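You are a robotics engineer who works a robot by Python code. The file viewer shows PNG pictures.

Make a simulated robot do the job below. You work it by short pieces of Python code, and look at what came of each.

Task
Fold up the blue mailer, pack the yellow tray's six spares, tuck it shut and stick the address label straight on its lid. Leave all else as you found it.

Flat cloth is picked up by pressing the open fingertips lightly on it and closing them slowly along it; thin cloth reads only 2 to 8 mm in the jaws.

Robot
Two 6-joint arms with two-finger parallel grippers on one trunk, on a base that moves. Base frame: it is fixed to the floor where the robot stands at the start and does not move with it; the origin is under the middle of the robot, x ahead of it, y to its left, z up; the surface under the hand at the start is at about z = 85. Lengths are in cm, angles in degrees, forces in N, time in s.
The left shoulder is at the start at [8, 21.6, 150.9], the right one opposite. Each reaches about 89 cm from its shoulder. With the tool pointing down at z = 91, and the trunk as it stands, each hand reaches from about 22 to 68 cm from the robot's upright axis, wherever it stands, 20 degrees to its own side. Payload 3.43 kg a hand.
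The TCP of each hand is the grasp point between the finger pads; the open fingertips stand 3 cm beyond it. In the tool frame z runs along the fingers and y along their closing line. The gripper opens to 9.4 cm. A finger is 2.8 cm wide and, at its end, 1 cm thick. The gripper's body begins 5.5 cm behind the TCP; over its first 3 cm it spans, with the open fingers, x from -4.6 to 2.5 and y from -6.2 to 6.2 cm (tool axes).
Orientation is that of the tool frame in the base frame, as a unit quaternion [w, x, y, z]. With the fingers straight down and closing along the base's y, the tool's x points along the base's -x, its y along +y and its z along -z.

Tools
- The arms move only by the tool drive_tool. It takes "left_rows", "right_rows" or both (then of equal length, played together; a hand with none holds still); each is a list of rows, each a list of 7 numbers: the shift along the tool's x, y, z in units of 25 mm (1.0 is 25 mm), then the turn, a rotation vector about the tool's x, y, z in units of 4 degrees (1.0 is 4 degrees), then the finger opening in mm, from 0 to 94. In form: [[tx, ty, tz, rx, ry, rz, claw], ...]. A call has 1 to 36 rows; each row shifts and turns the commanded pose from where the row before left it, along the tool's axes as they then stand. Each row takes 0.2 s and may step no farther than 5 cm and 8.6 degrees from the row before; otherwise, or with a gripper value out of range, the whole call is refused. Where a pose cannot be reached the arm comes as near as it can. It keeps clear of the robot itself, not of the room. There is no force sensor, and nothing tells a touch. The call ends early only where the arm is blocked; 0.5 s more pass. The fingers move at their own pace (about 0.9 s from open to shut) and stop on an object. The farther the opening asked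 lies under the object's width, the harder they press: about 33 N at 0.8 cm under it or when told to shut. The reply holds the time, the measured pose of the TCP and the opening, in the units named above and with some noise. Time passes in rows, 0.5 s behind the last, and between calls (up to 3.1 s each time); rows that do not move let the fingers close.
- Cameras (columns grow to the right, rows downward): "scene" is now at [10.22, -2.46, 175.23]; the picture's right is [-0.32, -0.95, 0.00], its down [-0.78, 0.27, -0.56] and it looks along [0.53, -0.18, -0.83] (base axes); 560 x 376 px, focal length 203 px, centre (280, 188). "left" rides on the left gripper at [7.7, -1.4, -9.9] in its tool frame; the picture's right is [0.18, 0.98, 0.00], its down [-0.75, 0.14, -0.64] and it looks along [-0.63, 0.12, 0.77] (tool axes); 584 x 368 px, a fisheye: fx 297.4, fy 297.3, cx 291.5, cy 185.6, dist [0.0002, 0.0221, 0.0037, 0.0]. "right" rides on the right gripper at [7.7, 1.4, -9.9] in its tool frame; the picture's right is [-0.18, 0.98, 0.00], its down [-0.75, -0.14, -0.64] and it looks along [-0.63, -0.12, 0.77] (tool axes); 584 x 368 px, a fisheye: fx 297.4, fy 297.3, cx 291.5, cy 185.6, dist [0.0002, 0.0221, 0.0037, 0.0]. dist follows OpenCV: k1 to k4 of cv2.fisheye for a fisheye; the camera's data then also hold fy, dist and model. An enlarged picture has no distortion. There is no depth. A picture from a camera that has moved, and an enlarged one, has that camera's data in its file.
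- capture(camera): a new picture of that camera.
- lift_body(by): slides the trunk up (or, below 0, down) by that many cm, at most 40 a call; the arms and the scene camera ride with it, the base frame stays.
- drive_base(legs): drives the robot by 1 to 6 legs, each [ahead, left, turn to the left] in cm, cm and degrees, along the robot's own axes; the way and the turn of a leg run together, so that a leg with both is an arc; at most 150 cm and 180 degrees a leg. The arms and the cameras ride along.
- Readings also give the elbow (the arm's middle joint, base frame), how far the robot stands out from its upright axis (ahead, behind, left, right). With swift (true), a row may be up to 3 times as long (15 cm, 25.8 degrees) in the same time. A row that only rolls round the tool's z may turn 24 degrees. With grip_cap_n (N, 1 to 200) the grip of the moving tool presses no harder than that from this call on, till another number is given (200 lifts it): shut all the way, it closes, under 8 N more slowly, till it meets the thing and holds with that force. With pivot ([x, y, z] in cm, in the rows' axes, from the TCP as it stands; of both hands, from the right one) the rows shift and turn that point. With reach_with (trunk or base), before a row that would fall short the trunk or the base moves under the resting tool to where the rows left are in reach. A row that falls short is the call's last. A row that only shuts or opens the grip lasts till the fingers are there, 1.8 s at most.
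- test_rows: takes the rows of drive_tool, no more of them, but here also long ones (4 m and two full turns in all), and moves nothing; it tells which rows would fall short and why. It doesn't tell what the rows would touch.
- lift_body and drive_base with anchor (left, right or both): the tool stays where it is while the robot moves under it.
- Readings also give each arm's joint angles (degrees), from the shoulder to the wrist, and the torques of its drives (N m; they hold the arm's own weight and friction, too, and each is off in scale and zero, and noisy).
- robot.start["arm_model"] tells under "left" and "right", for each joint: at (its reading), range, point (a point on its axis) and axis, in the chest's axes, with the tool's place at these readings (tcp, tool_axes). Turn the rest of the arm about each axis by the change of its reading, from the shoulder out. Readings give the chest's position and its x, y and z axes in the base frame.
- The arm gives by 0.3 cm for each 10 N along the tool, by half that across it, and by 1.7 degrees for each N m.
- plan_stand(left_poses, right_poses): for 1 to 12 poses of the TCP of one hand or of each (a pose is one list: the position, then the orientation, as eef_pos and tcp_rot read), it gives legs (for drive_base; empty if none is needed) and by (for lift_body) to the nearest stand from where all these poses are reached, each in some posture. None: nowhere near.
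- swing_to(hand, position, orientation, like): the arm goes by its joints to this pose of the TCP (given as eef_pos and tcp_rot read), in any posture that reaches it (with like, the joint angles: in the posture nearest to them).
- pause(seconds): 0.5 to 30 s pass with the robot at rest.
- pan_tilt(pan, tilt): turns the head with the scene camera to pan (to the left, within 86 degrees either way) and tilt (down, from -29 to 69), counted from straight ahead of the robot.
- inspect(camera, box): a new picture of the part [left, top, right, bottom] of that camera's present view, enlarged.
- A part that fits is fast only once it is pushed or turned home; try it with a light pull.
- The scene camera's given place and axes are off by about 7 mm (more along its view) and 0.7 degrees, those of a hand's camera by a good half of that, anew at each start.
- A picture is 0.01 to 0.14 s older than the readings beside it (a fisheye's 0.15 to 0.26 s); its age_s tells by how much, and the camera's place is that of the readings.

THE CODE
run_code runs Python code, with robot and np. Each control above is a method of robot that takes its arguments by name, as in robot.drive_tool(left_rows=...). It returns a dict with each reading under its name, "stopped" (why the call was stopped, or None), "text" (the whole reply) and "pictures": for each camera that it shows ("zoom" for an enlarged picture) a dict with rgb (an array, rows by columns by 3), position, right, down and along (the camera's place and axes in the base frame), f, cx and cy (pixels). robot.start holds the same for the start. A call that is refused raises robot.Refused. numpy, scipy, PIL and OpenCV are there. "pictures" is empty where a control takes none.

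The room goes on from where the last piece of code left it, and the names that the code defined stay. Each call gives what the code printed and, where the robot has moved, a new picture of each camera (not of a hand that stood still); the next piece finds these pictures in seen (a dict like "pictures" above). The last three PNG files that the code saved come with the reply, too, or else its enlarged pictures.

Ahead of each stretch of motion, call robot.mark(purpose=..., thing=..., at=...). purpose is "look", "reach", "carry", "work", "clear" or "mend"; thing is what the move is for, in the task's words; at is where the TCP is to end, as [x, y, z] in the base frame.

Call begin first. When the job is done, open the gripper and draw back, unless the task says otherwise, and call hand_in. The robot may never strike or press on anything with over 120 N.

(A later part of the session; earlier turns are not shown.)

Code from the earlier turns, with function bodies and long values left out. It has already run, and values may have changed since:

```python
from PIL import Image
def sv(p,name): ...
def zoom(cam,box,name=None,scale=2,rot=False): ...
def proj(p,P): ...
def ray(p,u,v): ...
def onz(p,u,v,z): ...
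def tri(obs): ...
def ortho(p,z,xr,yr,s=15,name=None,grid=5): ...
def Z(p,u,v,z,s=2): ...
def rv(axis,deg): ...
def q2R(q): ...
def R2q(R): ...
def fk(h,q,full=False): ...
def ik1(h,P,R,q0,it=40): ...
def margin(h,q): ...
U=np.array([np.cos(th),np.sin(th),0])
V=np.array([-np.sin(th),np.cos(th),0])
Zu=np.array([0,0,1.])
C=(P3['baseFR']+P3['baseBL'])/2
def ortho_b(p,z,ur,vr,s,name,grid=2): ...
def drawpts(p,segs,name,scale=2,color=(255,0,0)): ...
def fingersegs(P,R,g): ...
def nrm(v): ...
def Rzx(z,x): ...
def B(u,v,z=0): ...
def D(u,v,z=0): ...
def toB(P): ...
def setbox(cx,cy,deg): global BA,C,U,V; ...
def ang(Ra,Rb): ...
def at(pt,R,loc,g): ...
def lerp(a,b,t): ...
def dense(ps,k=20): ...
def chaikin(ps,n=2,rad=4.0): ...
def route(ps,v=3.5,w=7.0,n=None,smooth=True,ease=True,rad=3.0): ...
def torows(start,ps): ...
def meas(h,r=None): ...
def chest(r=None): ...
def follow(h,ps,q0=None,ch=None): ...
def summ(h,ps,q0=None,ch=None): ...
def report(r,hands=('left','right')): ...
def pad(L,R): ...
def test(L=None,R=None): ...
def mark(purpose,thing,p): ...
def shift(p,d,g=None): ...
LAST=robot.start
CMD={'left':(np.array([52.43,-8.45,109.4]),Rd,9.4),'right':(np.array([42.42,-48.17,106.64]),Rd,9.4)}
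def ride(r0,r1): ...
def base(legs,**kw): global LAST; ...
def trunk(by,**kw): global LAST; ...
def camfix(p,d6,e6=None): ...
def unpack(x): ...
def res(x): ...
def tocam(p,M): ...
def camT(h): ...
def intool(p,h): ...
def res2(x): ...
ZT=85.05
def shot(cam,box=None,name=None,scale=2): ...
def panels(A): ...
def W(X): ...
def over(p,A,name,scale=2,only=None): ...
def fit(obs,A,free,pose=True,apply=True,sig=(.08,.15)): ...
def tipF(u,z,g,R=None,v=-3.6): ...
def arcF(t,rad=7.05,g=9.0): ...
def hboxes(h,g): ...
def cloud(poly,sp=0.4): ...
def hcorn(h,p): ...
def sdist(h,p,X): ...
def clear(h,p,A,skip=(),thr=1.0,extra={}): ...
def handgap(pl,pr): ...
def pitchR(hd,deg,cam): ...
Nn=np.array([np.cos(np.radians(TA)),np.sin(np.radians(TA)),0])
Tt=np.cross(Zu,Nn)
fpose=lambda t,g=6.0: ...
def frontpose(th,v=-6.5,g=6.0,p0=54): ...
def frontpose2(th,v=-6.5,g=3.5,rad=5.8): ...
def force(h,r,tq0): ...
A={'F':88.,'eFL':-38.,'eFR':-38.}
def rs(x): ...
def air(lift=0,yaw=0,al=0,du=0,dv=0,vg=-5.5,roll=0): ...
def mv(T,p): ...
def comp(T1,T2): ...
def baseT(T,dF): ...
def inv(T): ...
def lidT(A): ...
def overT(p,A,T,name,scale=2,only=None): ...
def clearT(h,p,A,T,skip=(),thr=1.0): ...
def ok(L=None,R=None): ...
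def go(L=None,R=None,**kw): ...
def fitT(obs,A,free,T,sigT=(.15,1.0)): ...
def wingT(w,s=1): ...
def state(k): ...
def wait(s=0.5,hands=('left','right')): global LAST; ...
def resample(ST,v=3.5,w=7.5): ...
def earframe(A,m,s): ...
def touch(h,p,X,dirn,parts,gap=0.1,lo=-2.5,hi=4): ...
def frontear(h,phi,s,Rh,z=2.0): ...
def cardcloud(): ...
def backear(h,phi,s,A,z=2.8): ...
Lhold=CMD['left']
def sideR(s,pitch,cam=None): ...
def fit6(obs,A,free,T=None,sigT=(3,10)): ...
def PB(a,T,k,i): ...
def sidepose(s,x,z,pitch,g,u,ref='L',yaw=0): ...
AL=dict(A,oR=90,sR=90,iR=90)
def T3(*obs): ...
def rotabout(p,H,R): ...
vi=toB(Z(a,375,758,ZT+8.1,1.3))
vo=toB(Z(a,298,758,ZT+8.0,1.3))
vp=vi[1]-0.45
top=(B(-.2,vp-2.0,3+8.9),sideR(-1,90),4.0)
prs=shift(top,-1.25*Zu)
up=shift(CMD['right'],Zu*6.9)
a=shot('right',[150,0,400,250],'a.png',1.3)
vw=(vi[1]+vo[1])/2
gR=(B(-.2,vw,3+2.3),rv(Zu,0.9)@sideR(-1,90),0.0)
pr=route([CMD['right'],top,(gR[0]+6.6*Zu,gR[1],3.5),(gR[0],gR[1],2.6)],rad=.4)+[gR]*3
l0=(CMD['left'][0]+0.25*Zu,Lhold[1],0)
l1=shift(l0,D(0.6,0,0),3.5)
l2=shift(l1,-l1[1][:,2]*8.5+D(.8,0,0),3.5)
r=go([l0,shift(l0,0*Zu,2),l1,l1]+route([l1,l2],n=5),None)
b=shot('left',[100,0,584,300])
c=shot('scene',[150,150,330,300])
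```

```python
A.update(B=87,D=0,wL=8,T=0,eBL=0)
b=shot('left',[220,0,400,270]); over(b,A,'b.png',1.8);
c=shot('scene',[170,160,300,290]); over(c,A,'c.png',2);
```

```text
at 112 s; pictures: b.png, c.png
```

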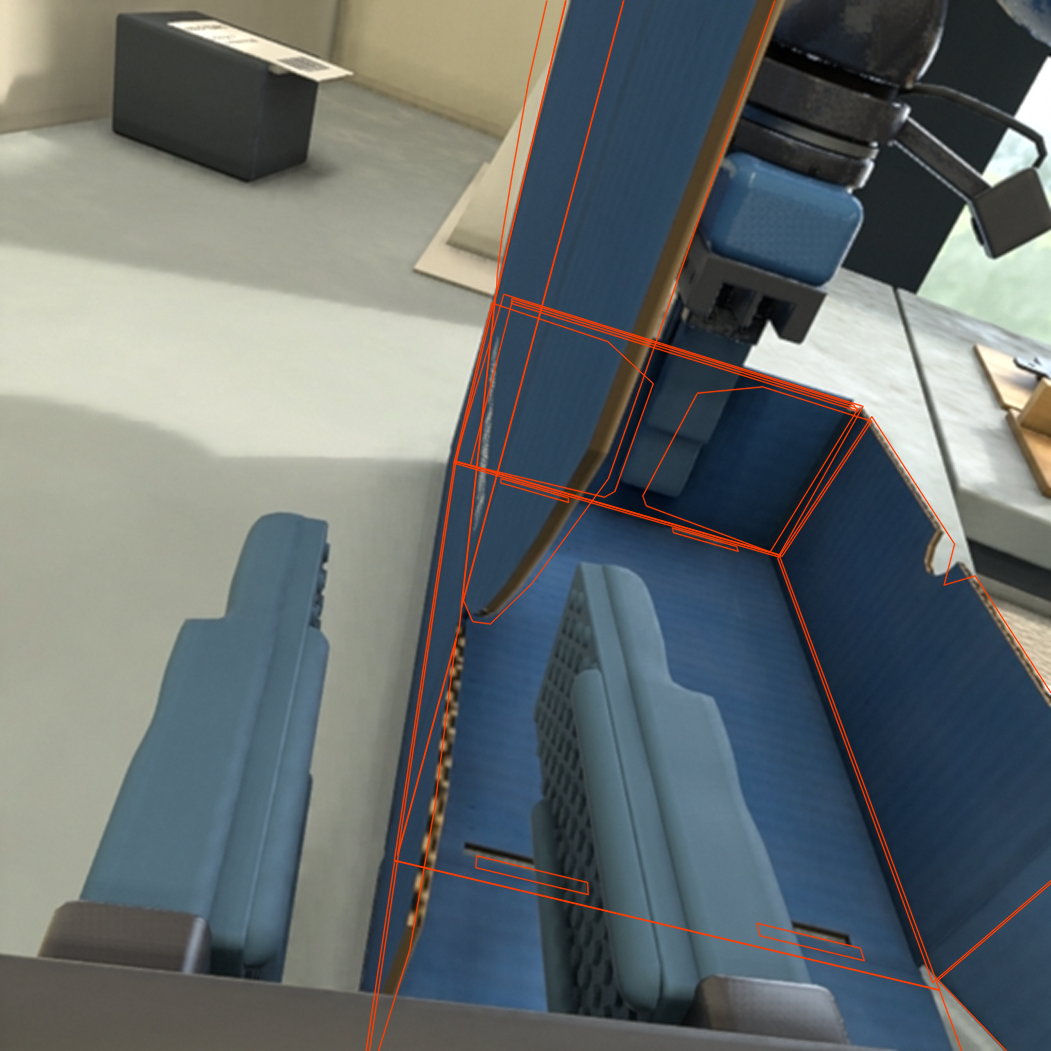

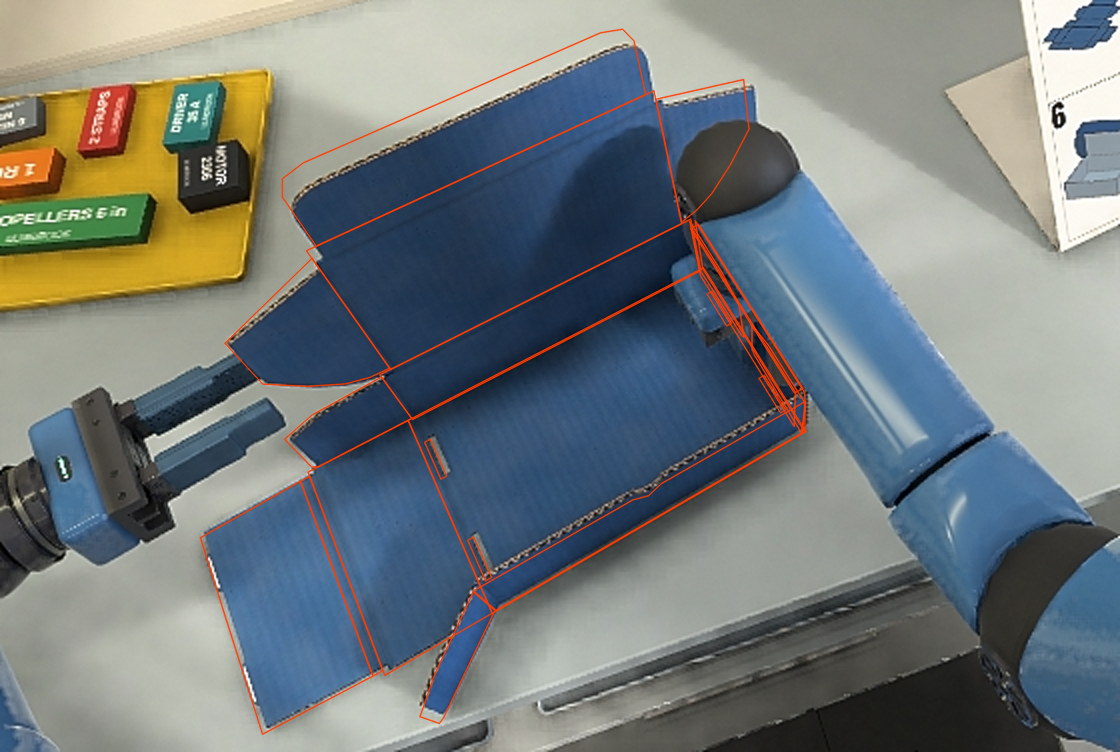

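```python
s=fit([(b,1.8,[('F',6,920,967),('F',1,866,417),('F',4,958,562),('F',2,936,534),('wL',4,612,447),('slotL1',1,464,842),('slotL-1',1,849,934),('F',0,778,555)]),
 (c,2,[('iL',1,268,728),('iL',2,206,533),('oL',1,390,671),('F',6,496,608),('F',5,480,582),('eFL',3,422,705),('F',1,807,392),('D',1,659,101),('D',2,316,264),('wR',5,754,87),('wL',5,228,343),('eBL',3,289,438),('T',2,636,45),('D',3,388,372)])],A,['F','B','D','T','eFL','wR','wL','eBL'])
print(C@Nn,C@Tt,BA,panels(A)['wL'][3:6])
Cn=55.0*Nn+1.0*Tt; dyaw=-7.8-BA; Rr=rv(Zu,dyaw); Tsq=(Rr,np.r_[Cn[:2],ZT]-Rr@C); gR2=mv(Tsq,CMD['right']); oldb=(C[0],C[1],BA)
setbox(Cn[0],Cn[1],-7.8)
def backear2(h,phi,s,A,z=2.8):
    a=dict(A); key='eB'+('L' if s>0 else 'R'); a[key]=phi; o,d,up,n=earframe(a,'B',s)
    az=np.radians(np.interp(phi,[30,165],[0,70])); hd=-s*V*np.cos(az)+U*np.sin(az)
    Rh=pitchR(hd,np.interp(phi,[0,30,70,110,160],[42,46,60,68,68]),nrm(-U+0.35*s*V*np.interp(phi,[0,60],[0,1])))
    pt=o+np.interp(phi,[0,90,168],[5.6,5.4,5.5])*d+z*up
    p=at(pt+1.2*n,Rh,(0,0,3),0.5); return touch(h,p,W(cloud(panels(a)[key],0.25)),nrm(n*[1,1,0]),('f-','f-u','f+','f+u')),a
phis=[-10,6,20,34,48,61,74,87,100,112,124,135,146,156,164,170]
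BE=[backear2('left',f_,1,A) for f_ in phis]
print([clear('left',p,a_,skip=('eBL',),thr=1.5) for p,a_ in BE]); print(min(handgap(p,gR2) for p,_ in BE))
p0=BE[0][0]; pre=shift(p0,-p0[1][:,2]*5+D(0,1.5,0))
pl=route([CMD['left'],shift(CMD['left'],D(0,3,0),2),pre,p0],w=8,rad=1.5); summ('left',pl+[p for p,_ in BE]); print([clear('left',p,A,thr=1) for p in pl]); summ('right',[gR2])
setbox(*oldb)
```

```text
pose [55.03 -9.19  0.64] moved [ 0.16 -0.53 -0.86] +- [0.16 0.2  0.32] {'F': (88.5, 0.8), 'B': (91.1, 1.8), 'D': (-1.9, 2.6), 'T': (3.0, 2.9), 'eFL': (-39.1, 1.6), 'wR': (-2.4, 2.5), 'wL': (5.0, 1.8), 'eBL': (-1.6, 2.0)} maxres 3.4
55.780452984327596 1.2824231718201833 0.6372684534518976 [[ 7.69 16.57 11.7 ]
 [ 7.56 18.54 14.7 ]
 [ 7.65 18.54 20.45]]
[[], [], [], [], [], ['wL/dark 1.39'], [], [], [], [], [], [], [], ['D/dark 1.37'], ['B/f+ 1.11', 'D/dark 0.94'], ['B/f+ 0.81', 'D/dark 0.55', 'wL/rail 1.27']]
9.98263303291046
left 33 rows err 0.58 margin 5@4 dq 13 elbowz 111 wristz 98 minJ6 72 q@ [  32.   43.    7.   65. -103.   25.] qend [-17.   1.  93.   0. -72.   0.]
[[], [], [], [], [], [], [], [], [], [], [], [], [], [], [], [], []]
right 1 rows err 0.00 margin 19@0 dq 9 elbowz 111 wristz 111 minJ6 96 q@ [-15.   6.  90.   0. -96.  11.] qend [-15.   6.  90.   0. -96.  11.]
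at 112 s; pictures: none, as the robot has not moved
```

```python
BE=[backear2('left',f_,1,A) for f_ in phis]; p0=BE[0][0]; pre=shift(p0,-p0[1][:,2]*4.5+D(0,1.0,0))
Rn=CMD['left'][1]; w1=at(B(8.0,19.6,16.3),Rn,(0,0,3),3.5); w2=at(B(8.0,16.3,16.5),Rn,(0,0,3),3.5); w3=at(B(12.6,16.0,16.3),Rn,(0,0,3),3.5); w4=at(B(11.5,22.5,13.5),lerp(w3,pre,.25)[1],(0,0,3),2)
pa=route([CMD['left'],w1,w2,w3],v=2.5,rad=.8); pb=route([w3,w4,pre],w=8,rad=1.2)
summ('left',pa+pb+[p for p,_ in BE]); print([clear('left',p,dict(A,B=85,D=-5,wL=-3),thr=.8) for p in pb])
mark('work','blue mailer, left wing',w3[0]); r=go(pa+pb,None)
b=shot('left',[100,0,584,300]); over(b,A,'b.png',1.4);
c=shot('scene',[170,160,300,290]); over(c,A,'c.png',2);
```

```text
left 37 rows err 0.00 margin 7@10 dq 10 elbowz 111 wristz 99 minJ6 73 q@ [  32.   31.   37.   69. -108.   39.] qend [-17.   0.  95.  -3. -73.  10.]
[['wL/f+ -0.31'], ['wL/f+ -0.18'], [], [], [], [], [], [], [], [], [], [], [], [], []]
left B [11.08 24.25  7.98] dev [ 0.05 -0.07  0.04] rot 0.2 open 0.43 tq [-2.6  13.64  7.17  0.85 -0.17  0.2 ]
at 117 s; pictures: scene, left, b.png, c.png
```

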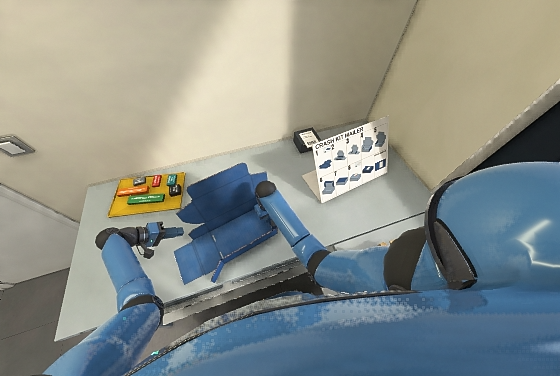

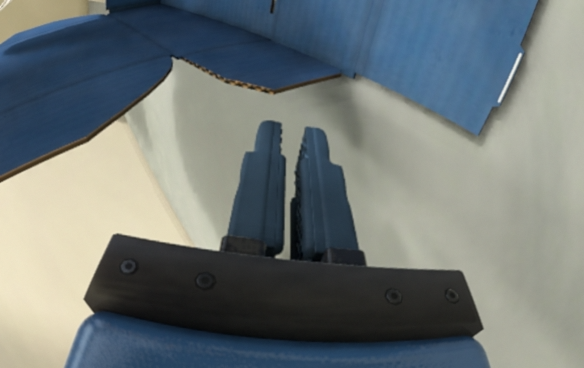

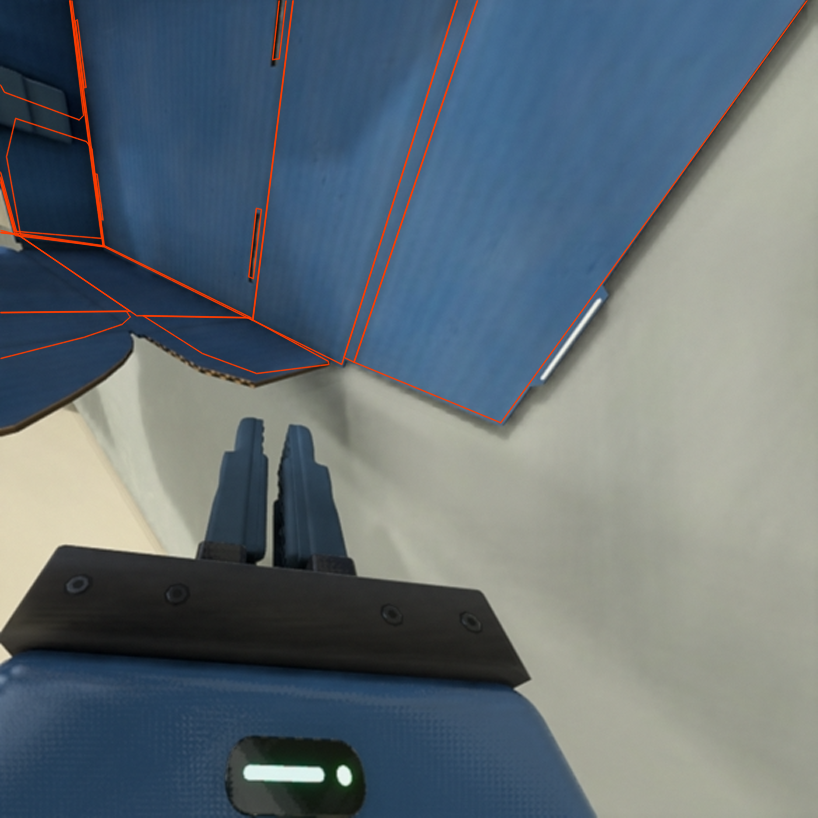

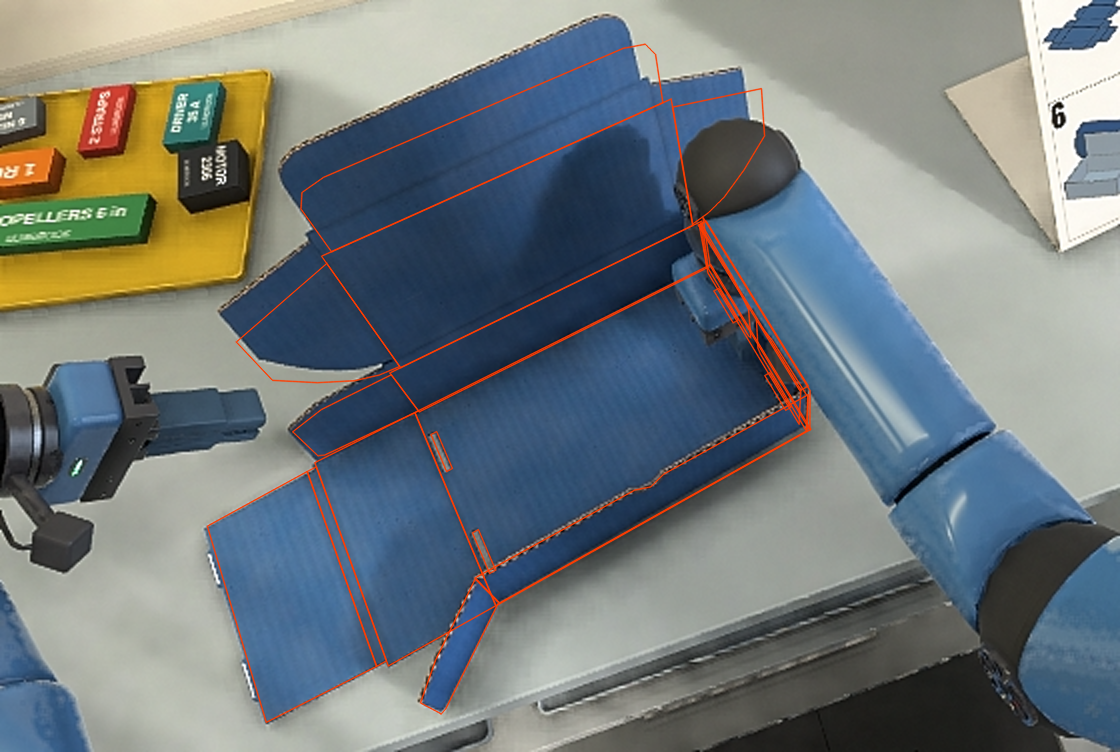

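```python
A.update(B=85,D=-4,wL=0)
s=fit([(b,1.4,[('iL',2,502,424),('oL',2,344,365),('base',2,251,319),('slotL1',1,250,281),('slotL-1',0,273,65),('eBL',3,256,384),('base',3,105,246)]),
 (c,2,[('iL',1,267,721),('iL',2,207,528),('F',6,497,603),('F',5,478,578),('eFL',3,420,701),('F',1,806,391),('D',1,644,80),('D',2,307,234),('wR',5,741,68),('wL',5,219,310),('eBL',3,289,428),('T',2,612,15),('D',3,391,361)])],A,['F','B','D','T','eFL','wR','wL','eBL'])
BE=[backear2('left',f_,1,A) for f_ in phis]; BEp=[p for p,_ in BE]
print([clear('left',p,a_,skip=('eBL',),thr=1.0) for p,a_ in BE])
A['eBL']=88
def frontear2(h,phi,s,A,z=2.6):
    a=dict(A); key='eF'+('L' if s>0 else 'R'); a[key]=phi; o,d,up,n=earframe(a,'F',s); Rh=pitchR(-s*V,np.interp(phi,[0,100],[80,88]),-U)
    pt=o+np.interp(phi,[-40,90,168],[5.6,5.0,5.5])*d+z*up
    p=at(pt+1.2*n,Rh,(0,0,3),0.5); return touch(h,p,W(cloud(panels(a)[key],0.25)),nrm(n*[1,1,0]),('f-','f-u','f+','f+u')),a
phf=[-46,-25,-5,15,35,55,72,88,104,119,133,146,157,166,173]
FE=[frontear2('left',f_,1,A) for f_ in phf]; FEp=[p for p,_ in FE]
print([clear('left',p,a_,skip=('eFL',),thr=1.0) for p,a_ in FE])
p1=route([CMD['left'],BEp[0]],n=3)+route(BEp,smooth=False,w=7.5,v=2.0)+[BEp[-1]]*3
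backp=[BEp[i] for i in (15,13,11,9,7,6)]
m1=at(B(-1,19.5,6.5),pitchR(-V,70,-U),(0,0,3),.5); m2=shift(FEp[0],D(3,4,6)); m3=shift(FEp[0],D(0,1,5.5))
p2=route(backp+[m1,m2,m3,FEp[0]],v=3,w=7.5,rad=1); print([clear('left',p,A,skip=('eBL',),thr=.8) for p in p2])
p3=route(FEp,smooth=False,v=2.2,w=7)+[FEp[-1]]*3
summ('left',p1+p2+p3); print(ok(p1+p2+p3,None))
```

```text
pose [55.21 -9.17  0.92] moved [0.18 0.02 0.28] +- [0.16 0.12 0.33] {'F': (86.7, 1.7), 'B': (85.9, 2.1), 'D': (-1.1, 2.9), 'T': (-0.1, 3.6), 'eFL': (-37.6, 1.9), 'wR': (-3.1, 3.1), 'wL': (-4.7, 2.2), 'eBL': (-0.7, 1.7)} maxres 1.7
[[], [], [], [], [], [], [], [], [], [], [], [], [], [], [], ['B/f+ 0.86']]
[[], [], [], [], [], [], [], [], [], [], [], [], [], [], ['F/f- 0.69']]
[[], [], [], [], [], [], [], [], [], [], [], [], [], [], []]
left 49 rows err 0.01 margin 12@27 dq 9 elbowz 111 wristz 103 minJ6 73 q@ [   3.  -16.  121.   13. -103.   12.] qend [-24.  -3. 101.   2. -97.  36.]
True
at 117 s; pictures: scene
```

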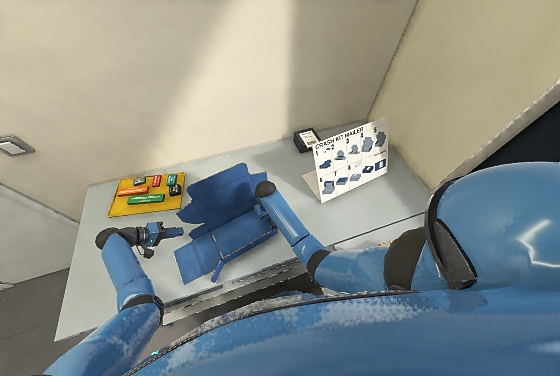

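```python
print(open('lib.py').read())
print(A,C,BA)
for nm,pp in (('p1',p1),('p2',p2),('p3',p3)):
    print(nm,len(pp),toB(pp[0][0]).round(1),toB(pp[-1][0]).round(1))
print(toB(CMD['left'][0]),toB(CMD['right'][0]))
```

```text
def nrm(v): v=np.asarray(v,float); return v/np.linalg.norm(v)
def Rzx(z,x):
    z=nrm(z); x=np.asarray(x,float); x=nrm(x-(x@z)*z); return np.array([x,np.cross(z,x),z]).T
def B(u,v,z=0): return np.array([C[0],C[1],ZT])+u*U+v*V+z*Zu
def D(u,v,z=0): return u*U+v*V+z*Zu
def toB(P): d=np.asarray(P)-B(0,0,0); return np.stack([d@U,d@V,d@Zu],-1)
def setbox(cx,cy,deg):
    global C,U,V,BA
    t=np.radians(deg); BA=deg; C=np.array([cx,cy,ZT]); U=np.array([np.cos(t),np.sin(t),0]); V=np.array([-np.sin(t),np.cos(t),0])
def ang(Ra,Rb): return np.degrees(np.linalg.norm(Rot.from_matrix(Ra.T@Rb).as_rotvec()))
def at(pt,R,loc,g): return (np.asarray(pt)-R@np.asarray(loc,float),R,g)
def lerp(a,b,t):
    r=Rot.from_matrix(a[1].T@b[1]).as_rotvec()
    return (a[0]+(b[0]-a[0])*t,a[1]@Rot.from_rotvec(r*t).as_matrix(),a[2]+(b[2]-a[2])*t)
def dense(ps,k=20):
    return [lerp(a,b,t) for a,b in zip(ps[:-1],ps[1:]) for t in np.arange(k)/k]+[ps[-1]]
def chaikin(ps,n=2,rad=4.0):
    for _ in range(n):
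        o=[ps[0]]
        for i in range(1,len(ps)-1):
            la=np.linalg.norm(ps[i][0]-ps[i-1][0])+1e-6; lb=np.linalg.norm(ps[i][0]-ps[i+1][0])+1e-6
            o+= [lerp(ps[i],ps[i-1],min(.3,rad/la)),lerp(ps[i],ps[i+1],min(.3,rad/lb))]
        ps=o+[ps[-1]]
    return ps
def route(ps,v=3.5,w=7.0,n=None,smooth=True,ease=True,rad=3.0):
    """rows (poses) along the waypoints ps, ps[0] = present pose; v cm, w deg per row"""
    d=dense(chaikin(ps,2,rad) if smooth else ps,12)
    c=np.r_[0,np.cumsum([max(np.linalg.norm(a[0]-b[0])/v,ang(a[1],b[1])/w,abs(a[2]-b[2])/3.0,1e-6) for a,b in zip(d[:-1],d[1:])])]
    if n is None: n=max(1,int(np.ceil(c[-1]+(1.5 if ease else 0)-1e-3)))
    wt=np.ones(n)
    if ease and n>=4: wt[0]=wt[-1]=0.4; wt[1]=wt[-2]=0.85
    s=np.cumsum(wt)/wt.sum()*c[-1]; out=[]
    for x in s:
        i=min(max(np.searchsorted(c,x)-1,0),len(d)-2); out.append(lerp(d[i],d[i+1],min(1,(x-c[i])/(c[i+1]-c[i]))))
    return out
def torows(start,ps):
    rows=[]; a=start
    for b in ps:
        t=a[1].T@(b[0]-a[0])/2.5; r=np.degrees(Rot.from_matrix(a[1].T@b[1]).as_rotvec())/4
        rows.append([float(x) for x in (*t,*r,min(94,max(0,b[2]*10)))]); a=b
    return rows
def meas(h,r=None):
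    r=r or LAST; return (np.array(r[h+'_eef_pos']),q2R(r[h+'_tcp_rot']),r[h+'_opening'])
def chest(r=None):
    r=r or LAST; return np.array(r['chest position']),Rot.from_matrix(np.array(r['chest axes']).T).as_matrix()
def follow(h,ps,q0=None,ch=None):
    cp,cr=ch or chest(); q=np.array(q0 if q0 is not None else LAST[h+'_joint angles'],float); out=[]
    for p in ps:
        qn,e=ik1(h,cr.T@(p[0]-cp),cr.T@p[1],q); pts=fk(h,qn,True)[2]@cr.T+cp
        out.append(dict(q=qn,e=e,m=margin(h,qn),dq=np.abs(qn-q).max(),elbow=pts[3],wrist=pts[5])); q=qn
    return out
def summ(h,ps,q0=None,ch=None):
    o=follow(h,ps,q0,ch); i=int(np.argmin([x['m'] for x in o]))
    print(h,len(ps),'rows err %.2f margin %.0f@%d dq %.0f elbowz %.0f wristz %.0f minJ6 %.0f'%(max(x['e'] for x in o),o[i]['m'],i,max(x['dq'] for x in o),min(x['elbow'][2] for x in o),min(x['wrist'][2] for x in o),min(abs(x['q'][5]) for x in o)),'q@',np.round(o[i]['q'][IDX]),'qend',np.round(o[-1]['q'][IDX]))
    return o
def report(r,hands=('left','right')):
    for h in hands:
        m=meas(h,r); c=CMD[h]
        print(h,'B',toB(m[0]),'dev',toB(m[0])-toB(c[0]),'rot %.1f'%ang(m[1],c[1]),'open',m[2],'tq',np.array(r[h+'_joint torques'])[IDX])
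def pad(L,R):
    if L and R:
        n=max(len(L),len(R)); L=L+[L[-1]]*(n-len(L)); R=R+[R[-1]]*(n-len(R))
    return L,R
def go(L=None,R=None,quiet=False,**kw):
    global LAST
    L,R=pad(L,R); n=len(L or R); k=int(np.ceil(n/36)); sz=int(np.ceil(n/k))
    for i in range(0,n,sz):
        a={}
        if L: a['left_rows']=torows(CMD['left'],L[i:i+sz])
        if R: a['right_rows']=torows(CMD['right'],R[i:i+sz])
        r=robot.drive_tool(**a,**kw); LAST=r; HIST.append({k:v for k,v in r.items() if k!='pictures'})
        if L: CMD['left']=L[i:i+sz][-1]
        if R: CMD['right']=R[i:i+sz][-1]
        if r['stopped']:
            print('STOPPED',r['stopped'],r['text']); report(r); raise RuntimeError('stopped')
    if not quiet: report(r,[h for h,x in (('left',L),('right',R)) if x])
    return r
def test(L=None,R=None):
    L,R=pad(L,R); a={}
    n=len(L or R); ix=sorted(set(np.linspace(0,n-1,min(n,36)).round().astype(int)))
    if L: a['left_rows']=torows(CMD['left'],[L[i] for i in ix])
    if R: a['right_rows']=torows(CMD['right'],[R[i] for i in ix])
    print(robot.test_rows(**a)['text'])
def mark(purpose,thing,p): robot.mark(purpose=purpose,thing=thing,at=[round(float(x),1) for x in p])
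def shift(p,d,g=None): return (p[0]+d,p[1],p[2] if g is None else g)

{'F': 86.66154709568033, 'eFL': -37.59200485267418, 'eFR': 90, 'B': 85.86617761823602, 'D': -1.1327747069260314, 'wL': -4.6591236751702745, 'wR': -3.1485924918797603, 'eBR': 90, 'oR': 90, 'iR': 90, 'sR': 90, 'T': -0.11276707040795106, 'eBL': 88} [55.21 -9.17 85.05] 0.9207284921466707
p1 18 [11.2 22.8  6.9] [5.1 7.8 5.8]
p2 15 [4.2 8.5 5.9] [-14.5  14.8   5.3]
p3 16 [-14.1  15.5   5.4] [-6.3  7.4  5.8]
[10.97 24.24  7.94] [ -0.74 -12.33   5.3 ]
at 117 s; pictures: none, as the robot has not moved
```

```python
mark('work','back left ear of the mailer',p1[-1][0])
go(p1,None)
```

```text
left B [5.12 7.74 5.9 ] dev [ 0.07 -0.03  0.09] rot 0.1 open 0.42 tq [-1.84 10.09  7.51 -0.05  0.62  0.11]
at 120 s; pictures: scene, left
```

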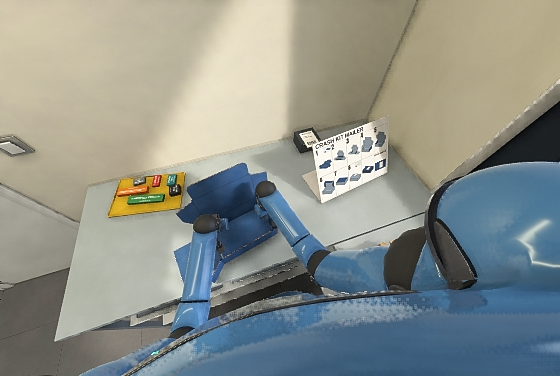

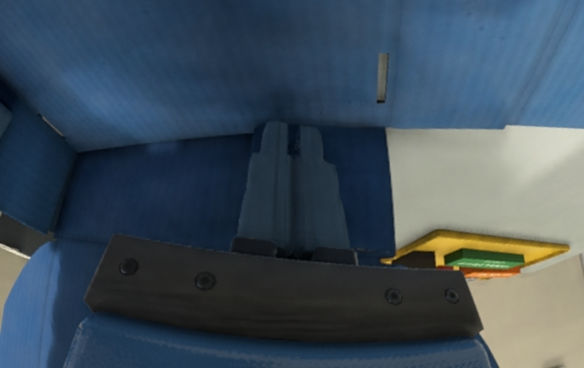

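```python
mark('reach','front left ear of the mailer',p2[-1][0])
go(p2,None)
z=shot('scene',[170,160,300,290],'a.png',6)
l=shot('left',None,'b.png',2) if False else None
over(z,A,'a.png',1) if False else None
```

```text
left B [-14.34  14.76   5.28] dev [ 0.21 -0.04 -0.07] rot 0.1 open 0.43 tq [-1.58  2.09  7.79  0.25  0.25  0.07]
at 124 s; pictures: scene, left
```

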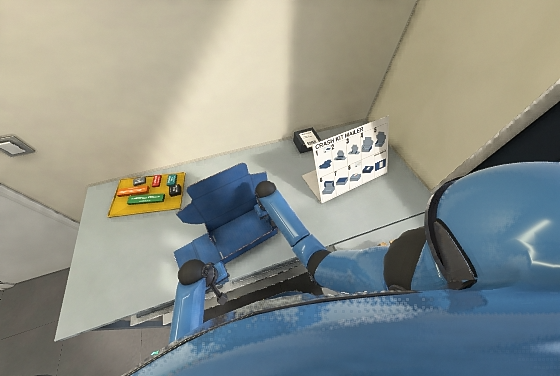

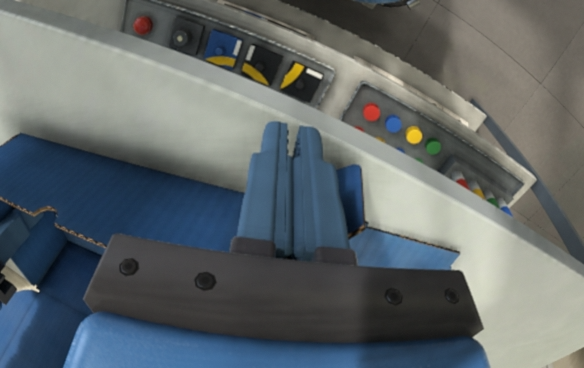

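```python
z=shot('scene',[170,160,300,290],'a.png',6)
print(z['rgb'].shape)
over(z,A,'a2.png',1,only=['eBL','eFL','F','B','base'])
l=shot('left',None,'b.png',2)
over(l,A,'b2.png',2,only=['eBL','eFL','F','B','base','oL'])
```

```text
(376, 560, 3)
at 124 s; pictures: a2.png, b2.png
```

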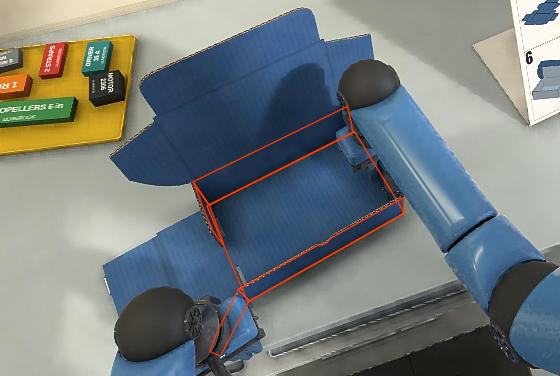

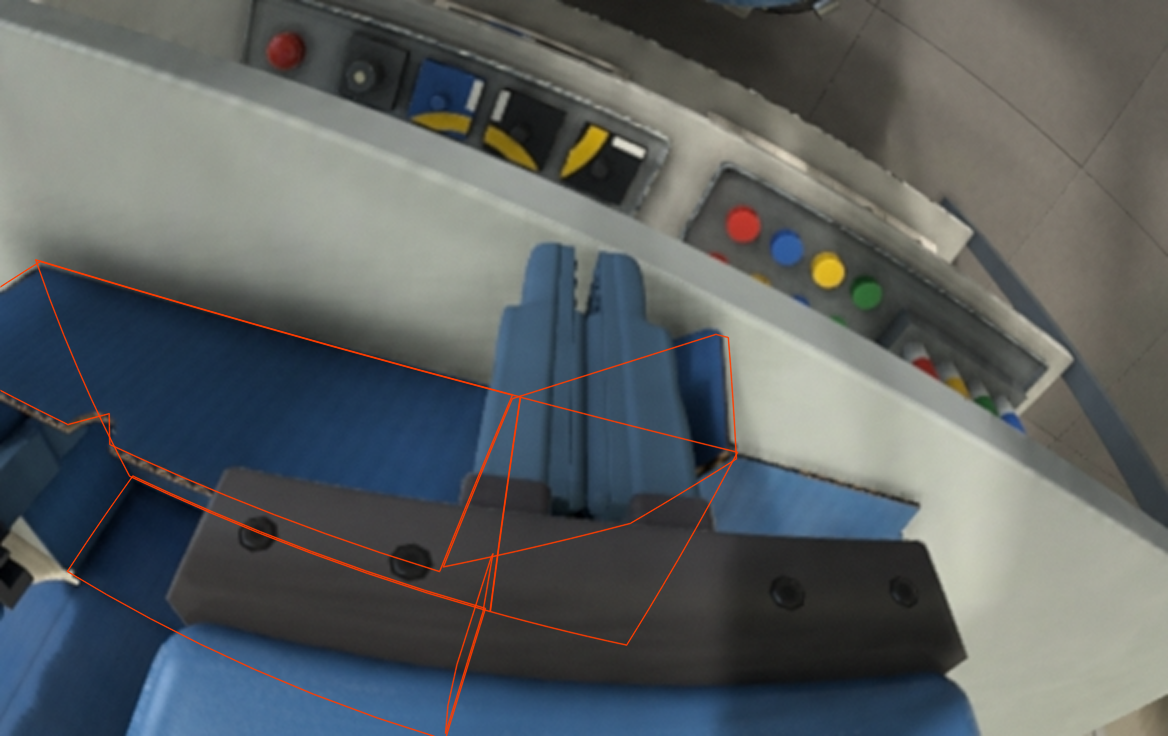

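```python
mark('work','front left ear of the mailer',p3[-1][0])
go(p3,None)
z=shot('scene',[170,160,300,290],'a.png',6)
print(len(FEp))
for p in FEp: print(toB(p[0]).round(1), (p[1][:,2]@U).round(2),(p[1][:,2]@V).round(2),p[1][2,2].round(2), 'x',(p[1][:,0]@U).round(2),(p[1][:,0]@V).round(2))
```

```text
left B [-6.28  7.22  5.85] dev [ 0.01 -0.16  0.07] rot 0.1 open 0.43 tq [-2.17  7.98  7.03  0.2  -0.18  0.1 ]
15
[-14.5  14.8   5.3] 0.0 -0.17 -0.98 x -1.0 0.0
[-13.1  17.    5.4] 0.0 -0.17 -0.98 x -1.0 0.0
[-10.8  18.3   5.5] 0.0 -0.17 -0.98 x -1.0 0.0
[-8.9 18.7  5.7] 0.0 -0.15 -0.99 x -1.0 0.0
[-7.2 18.4  5.8] -0.0 -0.13 -0.99 x -1.0 0.0
[-5.5 17.6  5.9] 0.0 -0.1 -1.0 x -1.0 0.0
[-4.2 16.2  5.9] 0.0 -0.07 -1.0 x -1.0 0.0
[-3.5 14.5  6. ] -0.0 -0.05 -1.0 x -1.0 0.0
[-3.1 13.3  6. ] -0.0 -0.03 -1.0 x -1.0 0.0
[-2.9 12.   6. ] -0.0 -0.03 -1.0 x -1.0 0.0
[-3.2 10.6  5.9] -0.0 -0.03 -1.0 x -1.0 0.0
[-3.8  9.3  5.9] -0.0 -0.03 -1.0 x -1.0 0.0
[-4.6  8.4  5.9] -0.0 -0.03 -1.0 x -1.0 0.0
[-5.5  7.7  5.8] -0.0 -0.03 -1.0 x -1.0 0.0
[-6.3  7.4  5.8] -0.0 -0.03 -1.0 x -1.0 0.0
at 127 s; pictures: scene, left
```

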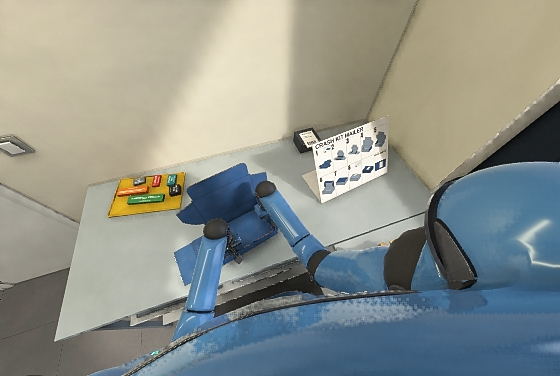

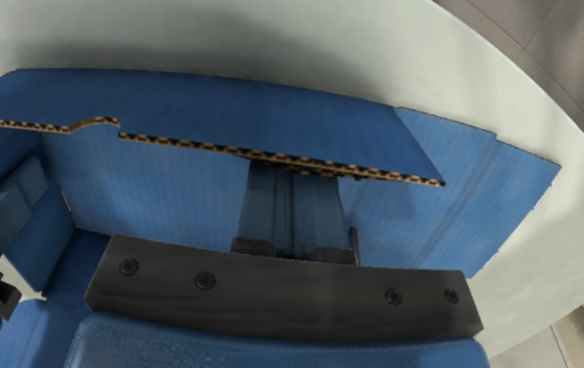

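```python
A['eFL']=88
C0=C.copy(); BA0=BA
R0=CMD['right']
dyaw=-11.0
Ty=(rv(Zu,dyaw),C0-rv(Zu,dyaw)@C0)
Rflat=mv(Ty,R0)     # right pose with box squared, flat
ex=[CMD['left']]+FEp[::-1][1:8]
up=shift(ex[-1],D(0,4.5,4.0))
setbox(C0[0],C0[1],BA0+dyaw)
def rollT(deg,lift=0.1):
    H=B(0,-12.85,0); R=rv(U,deg); return (R,H-R@H+Zu*lift)
Rroll=mv(rollT(6.0),Rflat)
SB=at(B(-1,31.3,1.9),sideR(1,38),(0,0,3),0.5)
print('sideR x',SB[1][:,0]@U,SB[1][:,0]@V,SB[1][2,0],' y',SB[1][:,1]@U,SB[1][:,1]@V,SB[1][2,1],' z',SB[1][:,2]@U,SB[1][:,2]@V,SB[1][2,2])
print('ang',ang(up[1],SB[1]))
m1=lerp(up,SB,0.55); m1=(B(-1.5,32,11.5),m1[1],0.5)
m2=shift(SB,D(0,2.5,2.5))
pa=route(ex,v=2.5,smooth=False,n=5)
pb=route([ex[-1],up,m1,m2,SB],v=3.5,w=7.5)
pL=pa+pb
n=len(pL); print(n)
k0=len(pa)+4
pR=[R0]*k0+route([R0,Rroll],n=n-k0-3)+[Rroll]*3
summ('left',pL); summ('right',pR)
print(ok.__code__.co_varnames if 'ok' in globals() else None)
test(pL,pR)
for i,(a,b) in enumerate(zip(pL,pR)):
    Tb=(b[1]@Rflat[1].T,b[0]-b[1]@Rflat[1].T@Rflat[0])
    print(i,toB(a[0]).round(1),clearT('left',a,A,Tb,thr=1.0),round(handgap(a,b),1))
```

```text
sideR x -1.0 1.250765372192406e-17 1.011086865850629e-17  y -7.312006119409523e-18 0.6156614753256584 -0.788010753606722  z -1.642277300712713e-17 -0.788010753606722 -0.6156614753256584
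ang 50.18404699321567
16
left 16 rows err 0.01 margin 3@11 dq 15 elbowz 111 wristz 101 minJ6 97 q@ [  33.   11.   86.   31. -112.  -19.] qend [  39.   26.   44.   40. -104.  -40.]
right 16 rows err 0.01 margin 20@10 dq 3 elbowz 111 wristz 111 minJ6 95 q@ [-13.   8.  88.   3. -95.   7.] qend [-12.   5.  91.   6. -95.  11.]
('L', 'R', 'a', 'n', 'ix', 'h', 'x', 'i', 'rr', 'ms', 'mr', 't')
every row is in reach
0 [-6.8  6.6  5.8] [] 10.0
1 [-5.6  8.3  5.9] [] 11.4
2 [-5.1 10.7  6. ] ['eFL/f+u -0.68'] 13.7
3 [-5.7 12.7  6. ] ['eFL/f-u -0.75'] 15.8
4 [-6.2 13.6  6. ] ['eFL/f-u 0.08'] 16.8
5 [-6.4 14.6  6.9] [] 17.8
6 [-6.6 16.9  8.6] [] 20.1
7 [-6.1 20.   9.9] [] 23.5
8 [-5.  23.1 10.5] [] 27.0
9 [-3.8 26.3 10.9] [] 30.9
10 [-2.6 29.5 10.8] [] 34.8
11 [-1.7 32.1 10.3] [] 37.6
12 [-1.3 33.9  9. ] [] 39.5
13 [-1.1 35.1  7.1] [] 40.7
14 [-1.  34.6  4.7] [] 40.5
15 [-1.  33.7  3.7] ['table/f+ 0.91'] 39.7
at 127 s; pictures: scene
```

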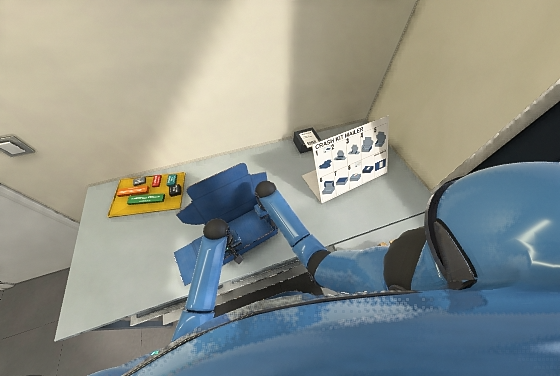

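```python
m1=lerp(up,SB,0.68); m1=(B(-1.5,32,10.8),m1[1],0.5)
pb=route([ex[-1],up,m1,m2,SB],v=3.5,w=7.5)
pL=pa+pb; n=len(pL)
pR=[R0]*k0+route([R0,Rroll],n=n-k0-3)+[Rroll]*3
summ('left',pL)
bad=[]
for i,(a,b) in enumerate(zip(pL,pR)):
    Tb=(b[1]@Rflat[1].T,b[0]-b[1]@Rflat[1].T@Rflat[0])
    c=clearT('left',a,A,Tb,thr=0.6)
    if i>4 and c: bad.append((i,c))
print(bad)
if not bad:
    mark('reach','left side wall of the mailer',SB[0])
    go(pL,pR)
    z=shot('scene',[170,160,300,290],'a.png',6); overT(z,A,rollT(6),'a2.png',1)
    l=shot('left',None,'b.png',2); overT(l,A,rollT(6),'b2.png',2)
```

```text
left 16 rows err 0.01 margin 3@12 dq 16 elbowz 111 wristz 101 minJ6 97 q@ [  36.   16.   74.   36. -112.  -26.] qend [  39.   26.   44.   40. -104.  -40.]
[]
left B [-0.91 33.6   3.92] dev [ 0.09 -0.06  0.17] rot 0.3 open 0.43 tq [-2.64 14.81  7.07  0.67 -0.57  0.17]
right B [ -0.72 -12.92   5.53] dev [ 0.02 -0.04  0.1 ] rot 0.3 open 1.31 tq [-0.5   9.88  8.49  0.18  0.17  0.08]
at 131 s; pictures: scene, right, left, a2.png, b2.png
```

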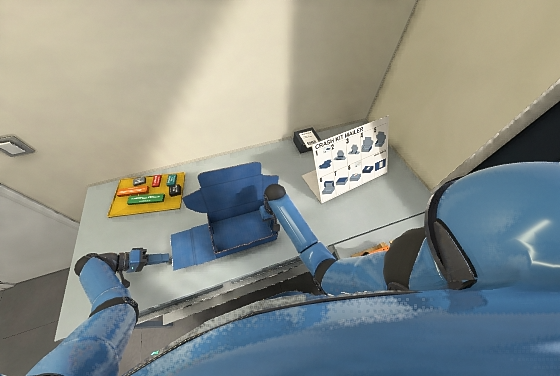

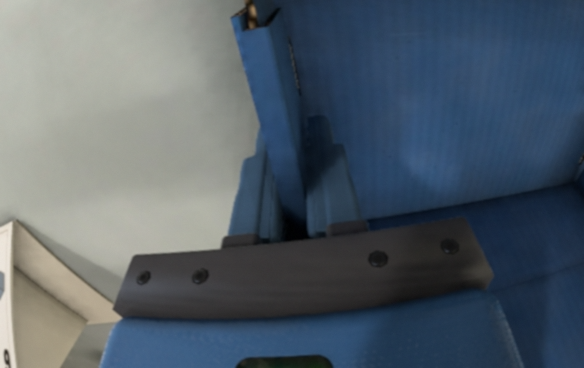

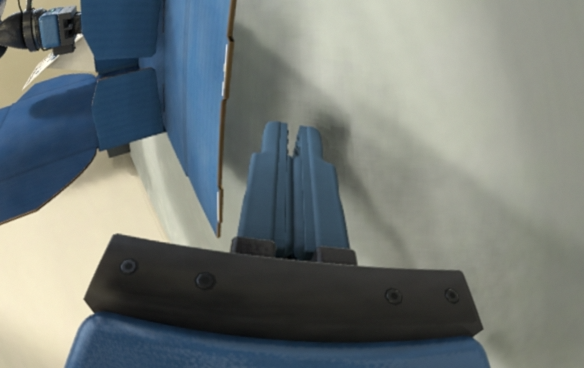

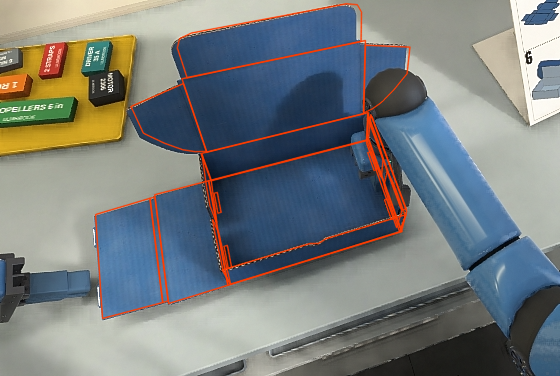

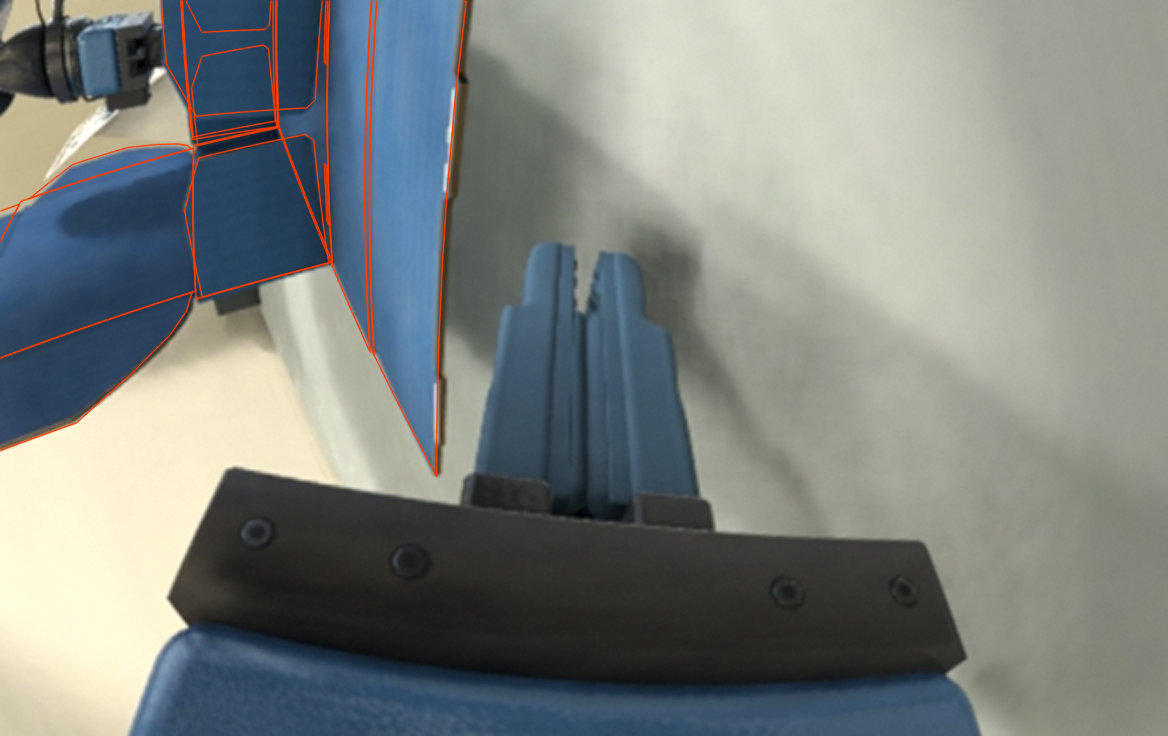

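```python
z=shot('scene',[195,210,245,265],'a.png',6)
im=Image.open('a.png'); print(im.size)
overT(z,A,rollT(6),'a2.png',2,only=['eBL','eFL','F','B','slotL1','slotL-1'])
l2=shot('left',[60,0,240,180],'b.png',4); overT(l2,A,rollT(6),'b2.png',2,only=['eBL','eFL','F','B','slotL1','slotL-1'])
import dis
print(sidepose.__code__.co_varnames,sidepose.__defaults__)
for k in [(13.9,2.2,38,.5,-1,'U'),(11.9,4.7,38,.5,-1,'U'),(8.2,9.2,38,5,-1,'U')]:
    try:
        p=sidepose(1,*k); print(k,toB(p[0]).round(2),toB(p[0]+p[1][:,2]*3).round(2))
    except Exception as e: print(e)
```

```text
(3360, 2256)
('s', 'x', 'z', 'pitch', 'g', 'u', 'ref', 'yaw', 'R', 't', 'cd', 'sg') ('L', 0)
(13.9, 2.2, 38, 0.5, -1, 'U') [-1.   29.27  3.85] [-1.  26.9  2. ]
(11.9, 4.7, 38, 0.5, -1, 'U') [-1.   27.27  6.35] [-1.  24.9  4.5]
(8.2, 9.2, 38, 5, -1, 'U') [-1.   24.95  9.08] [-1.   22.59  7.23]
at 131 s; pictures: a2.png, b2.png
```

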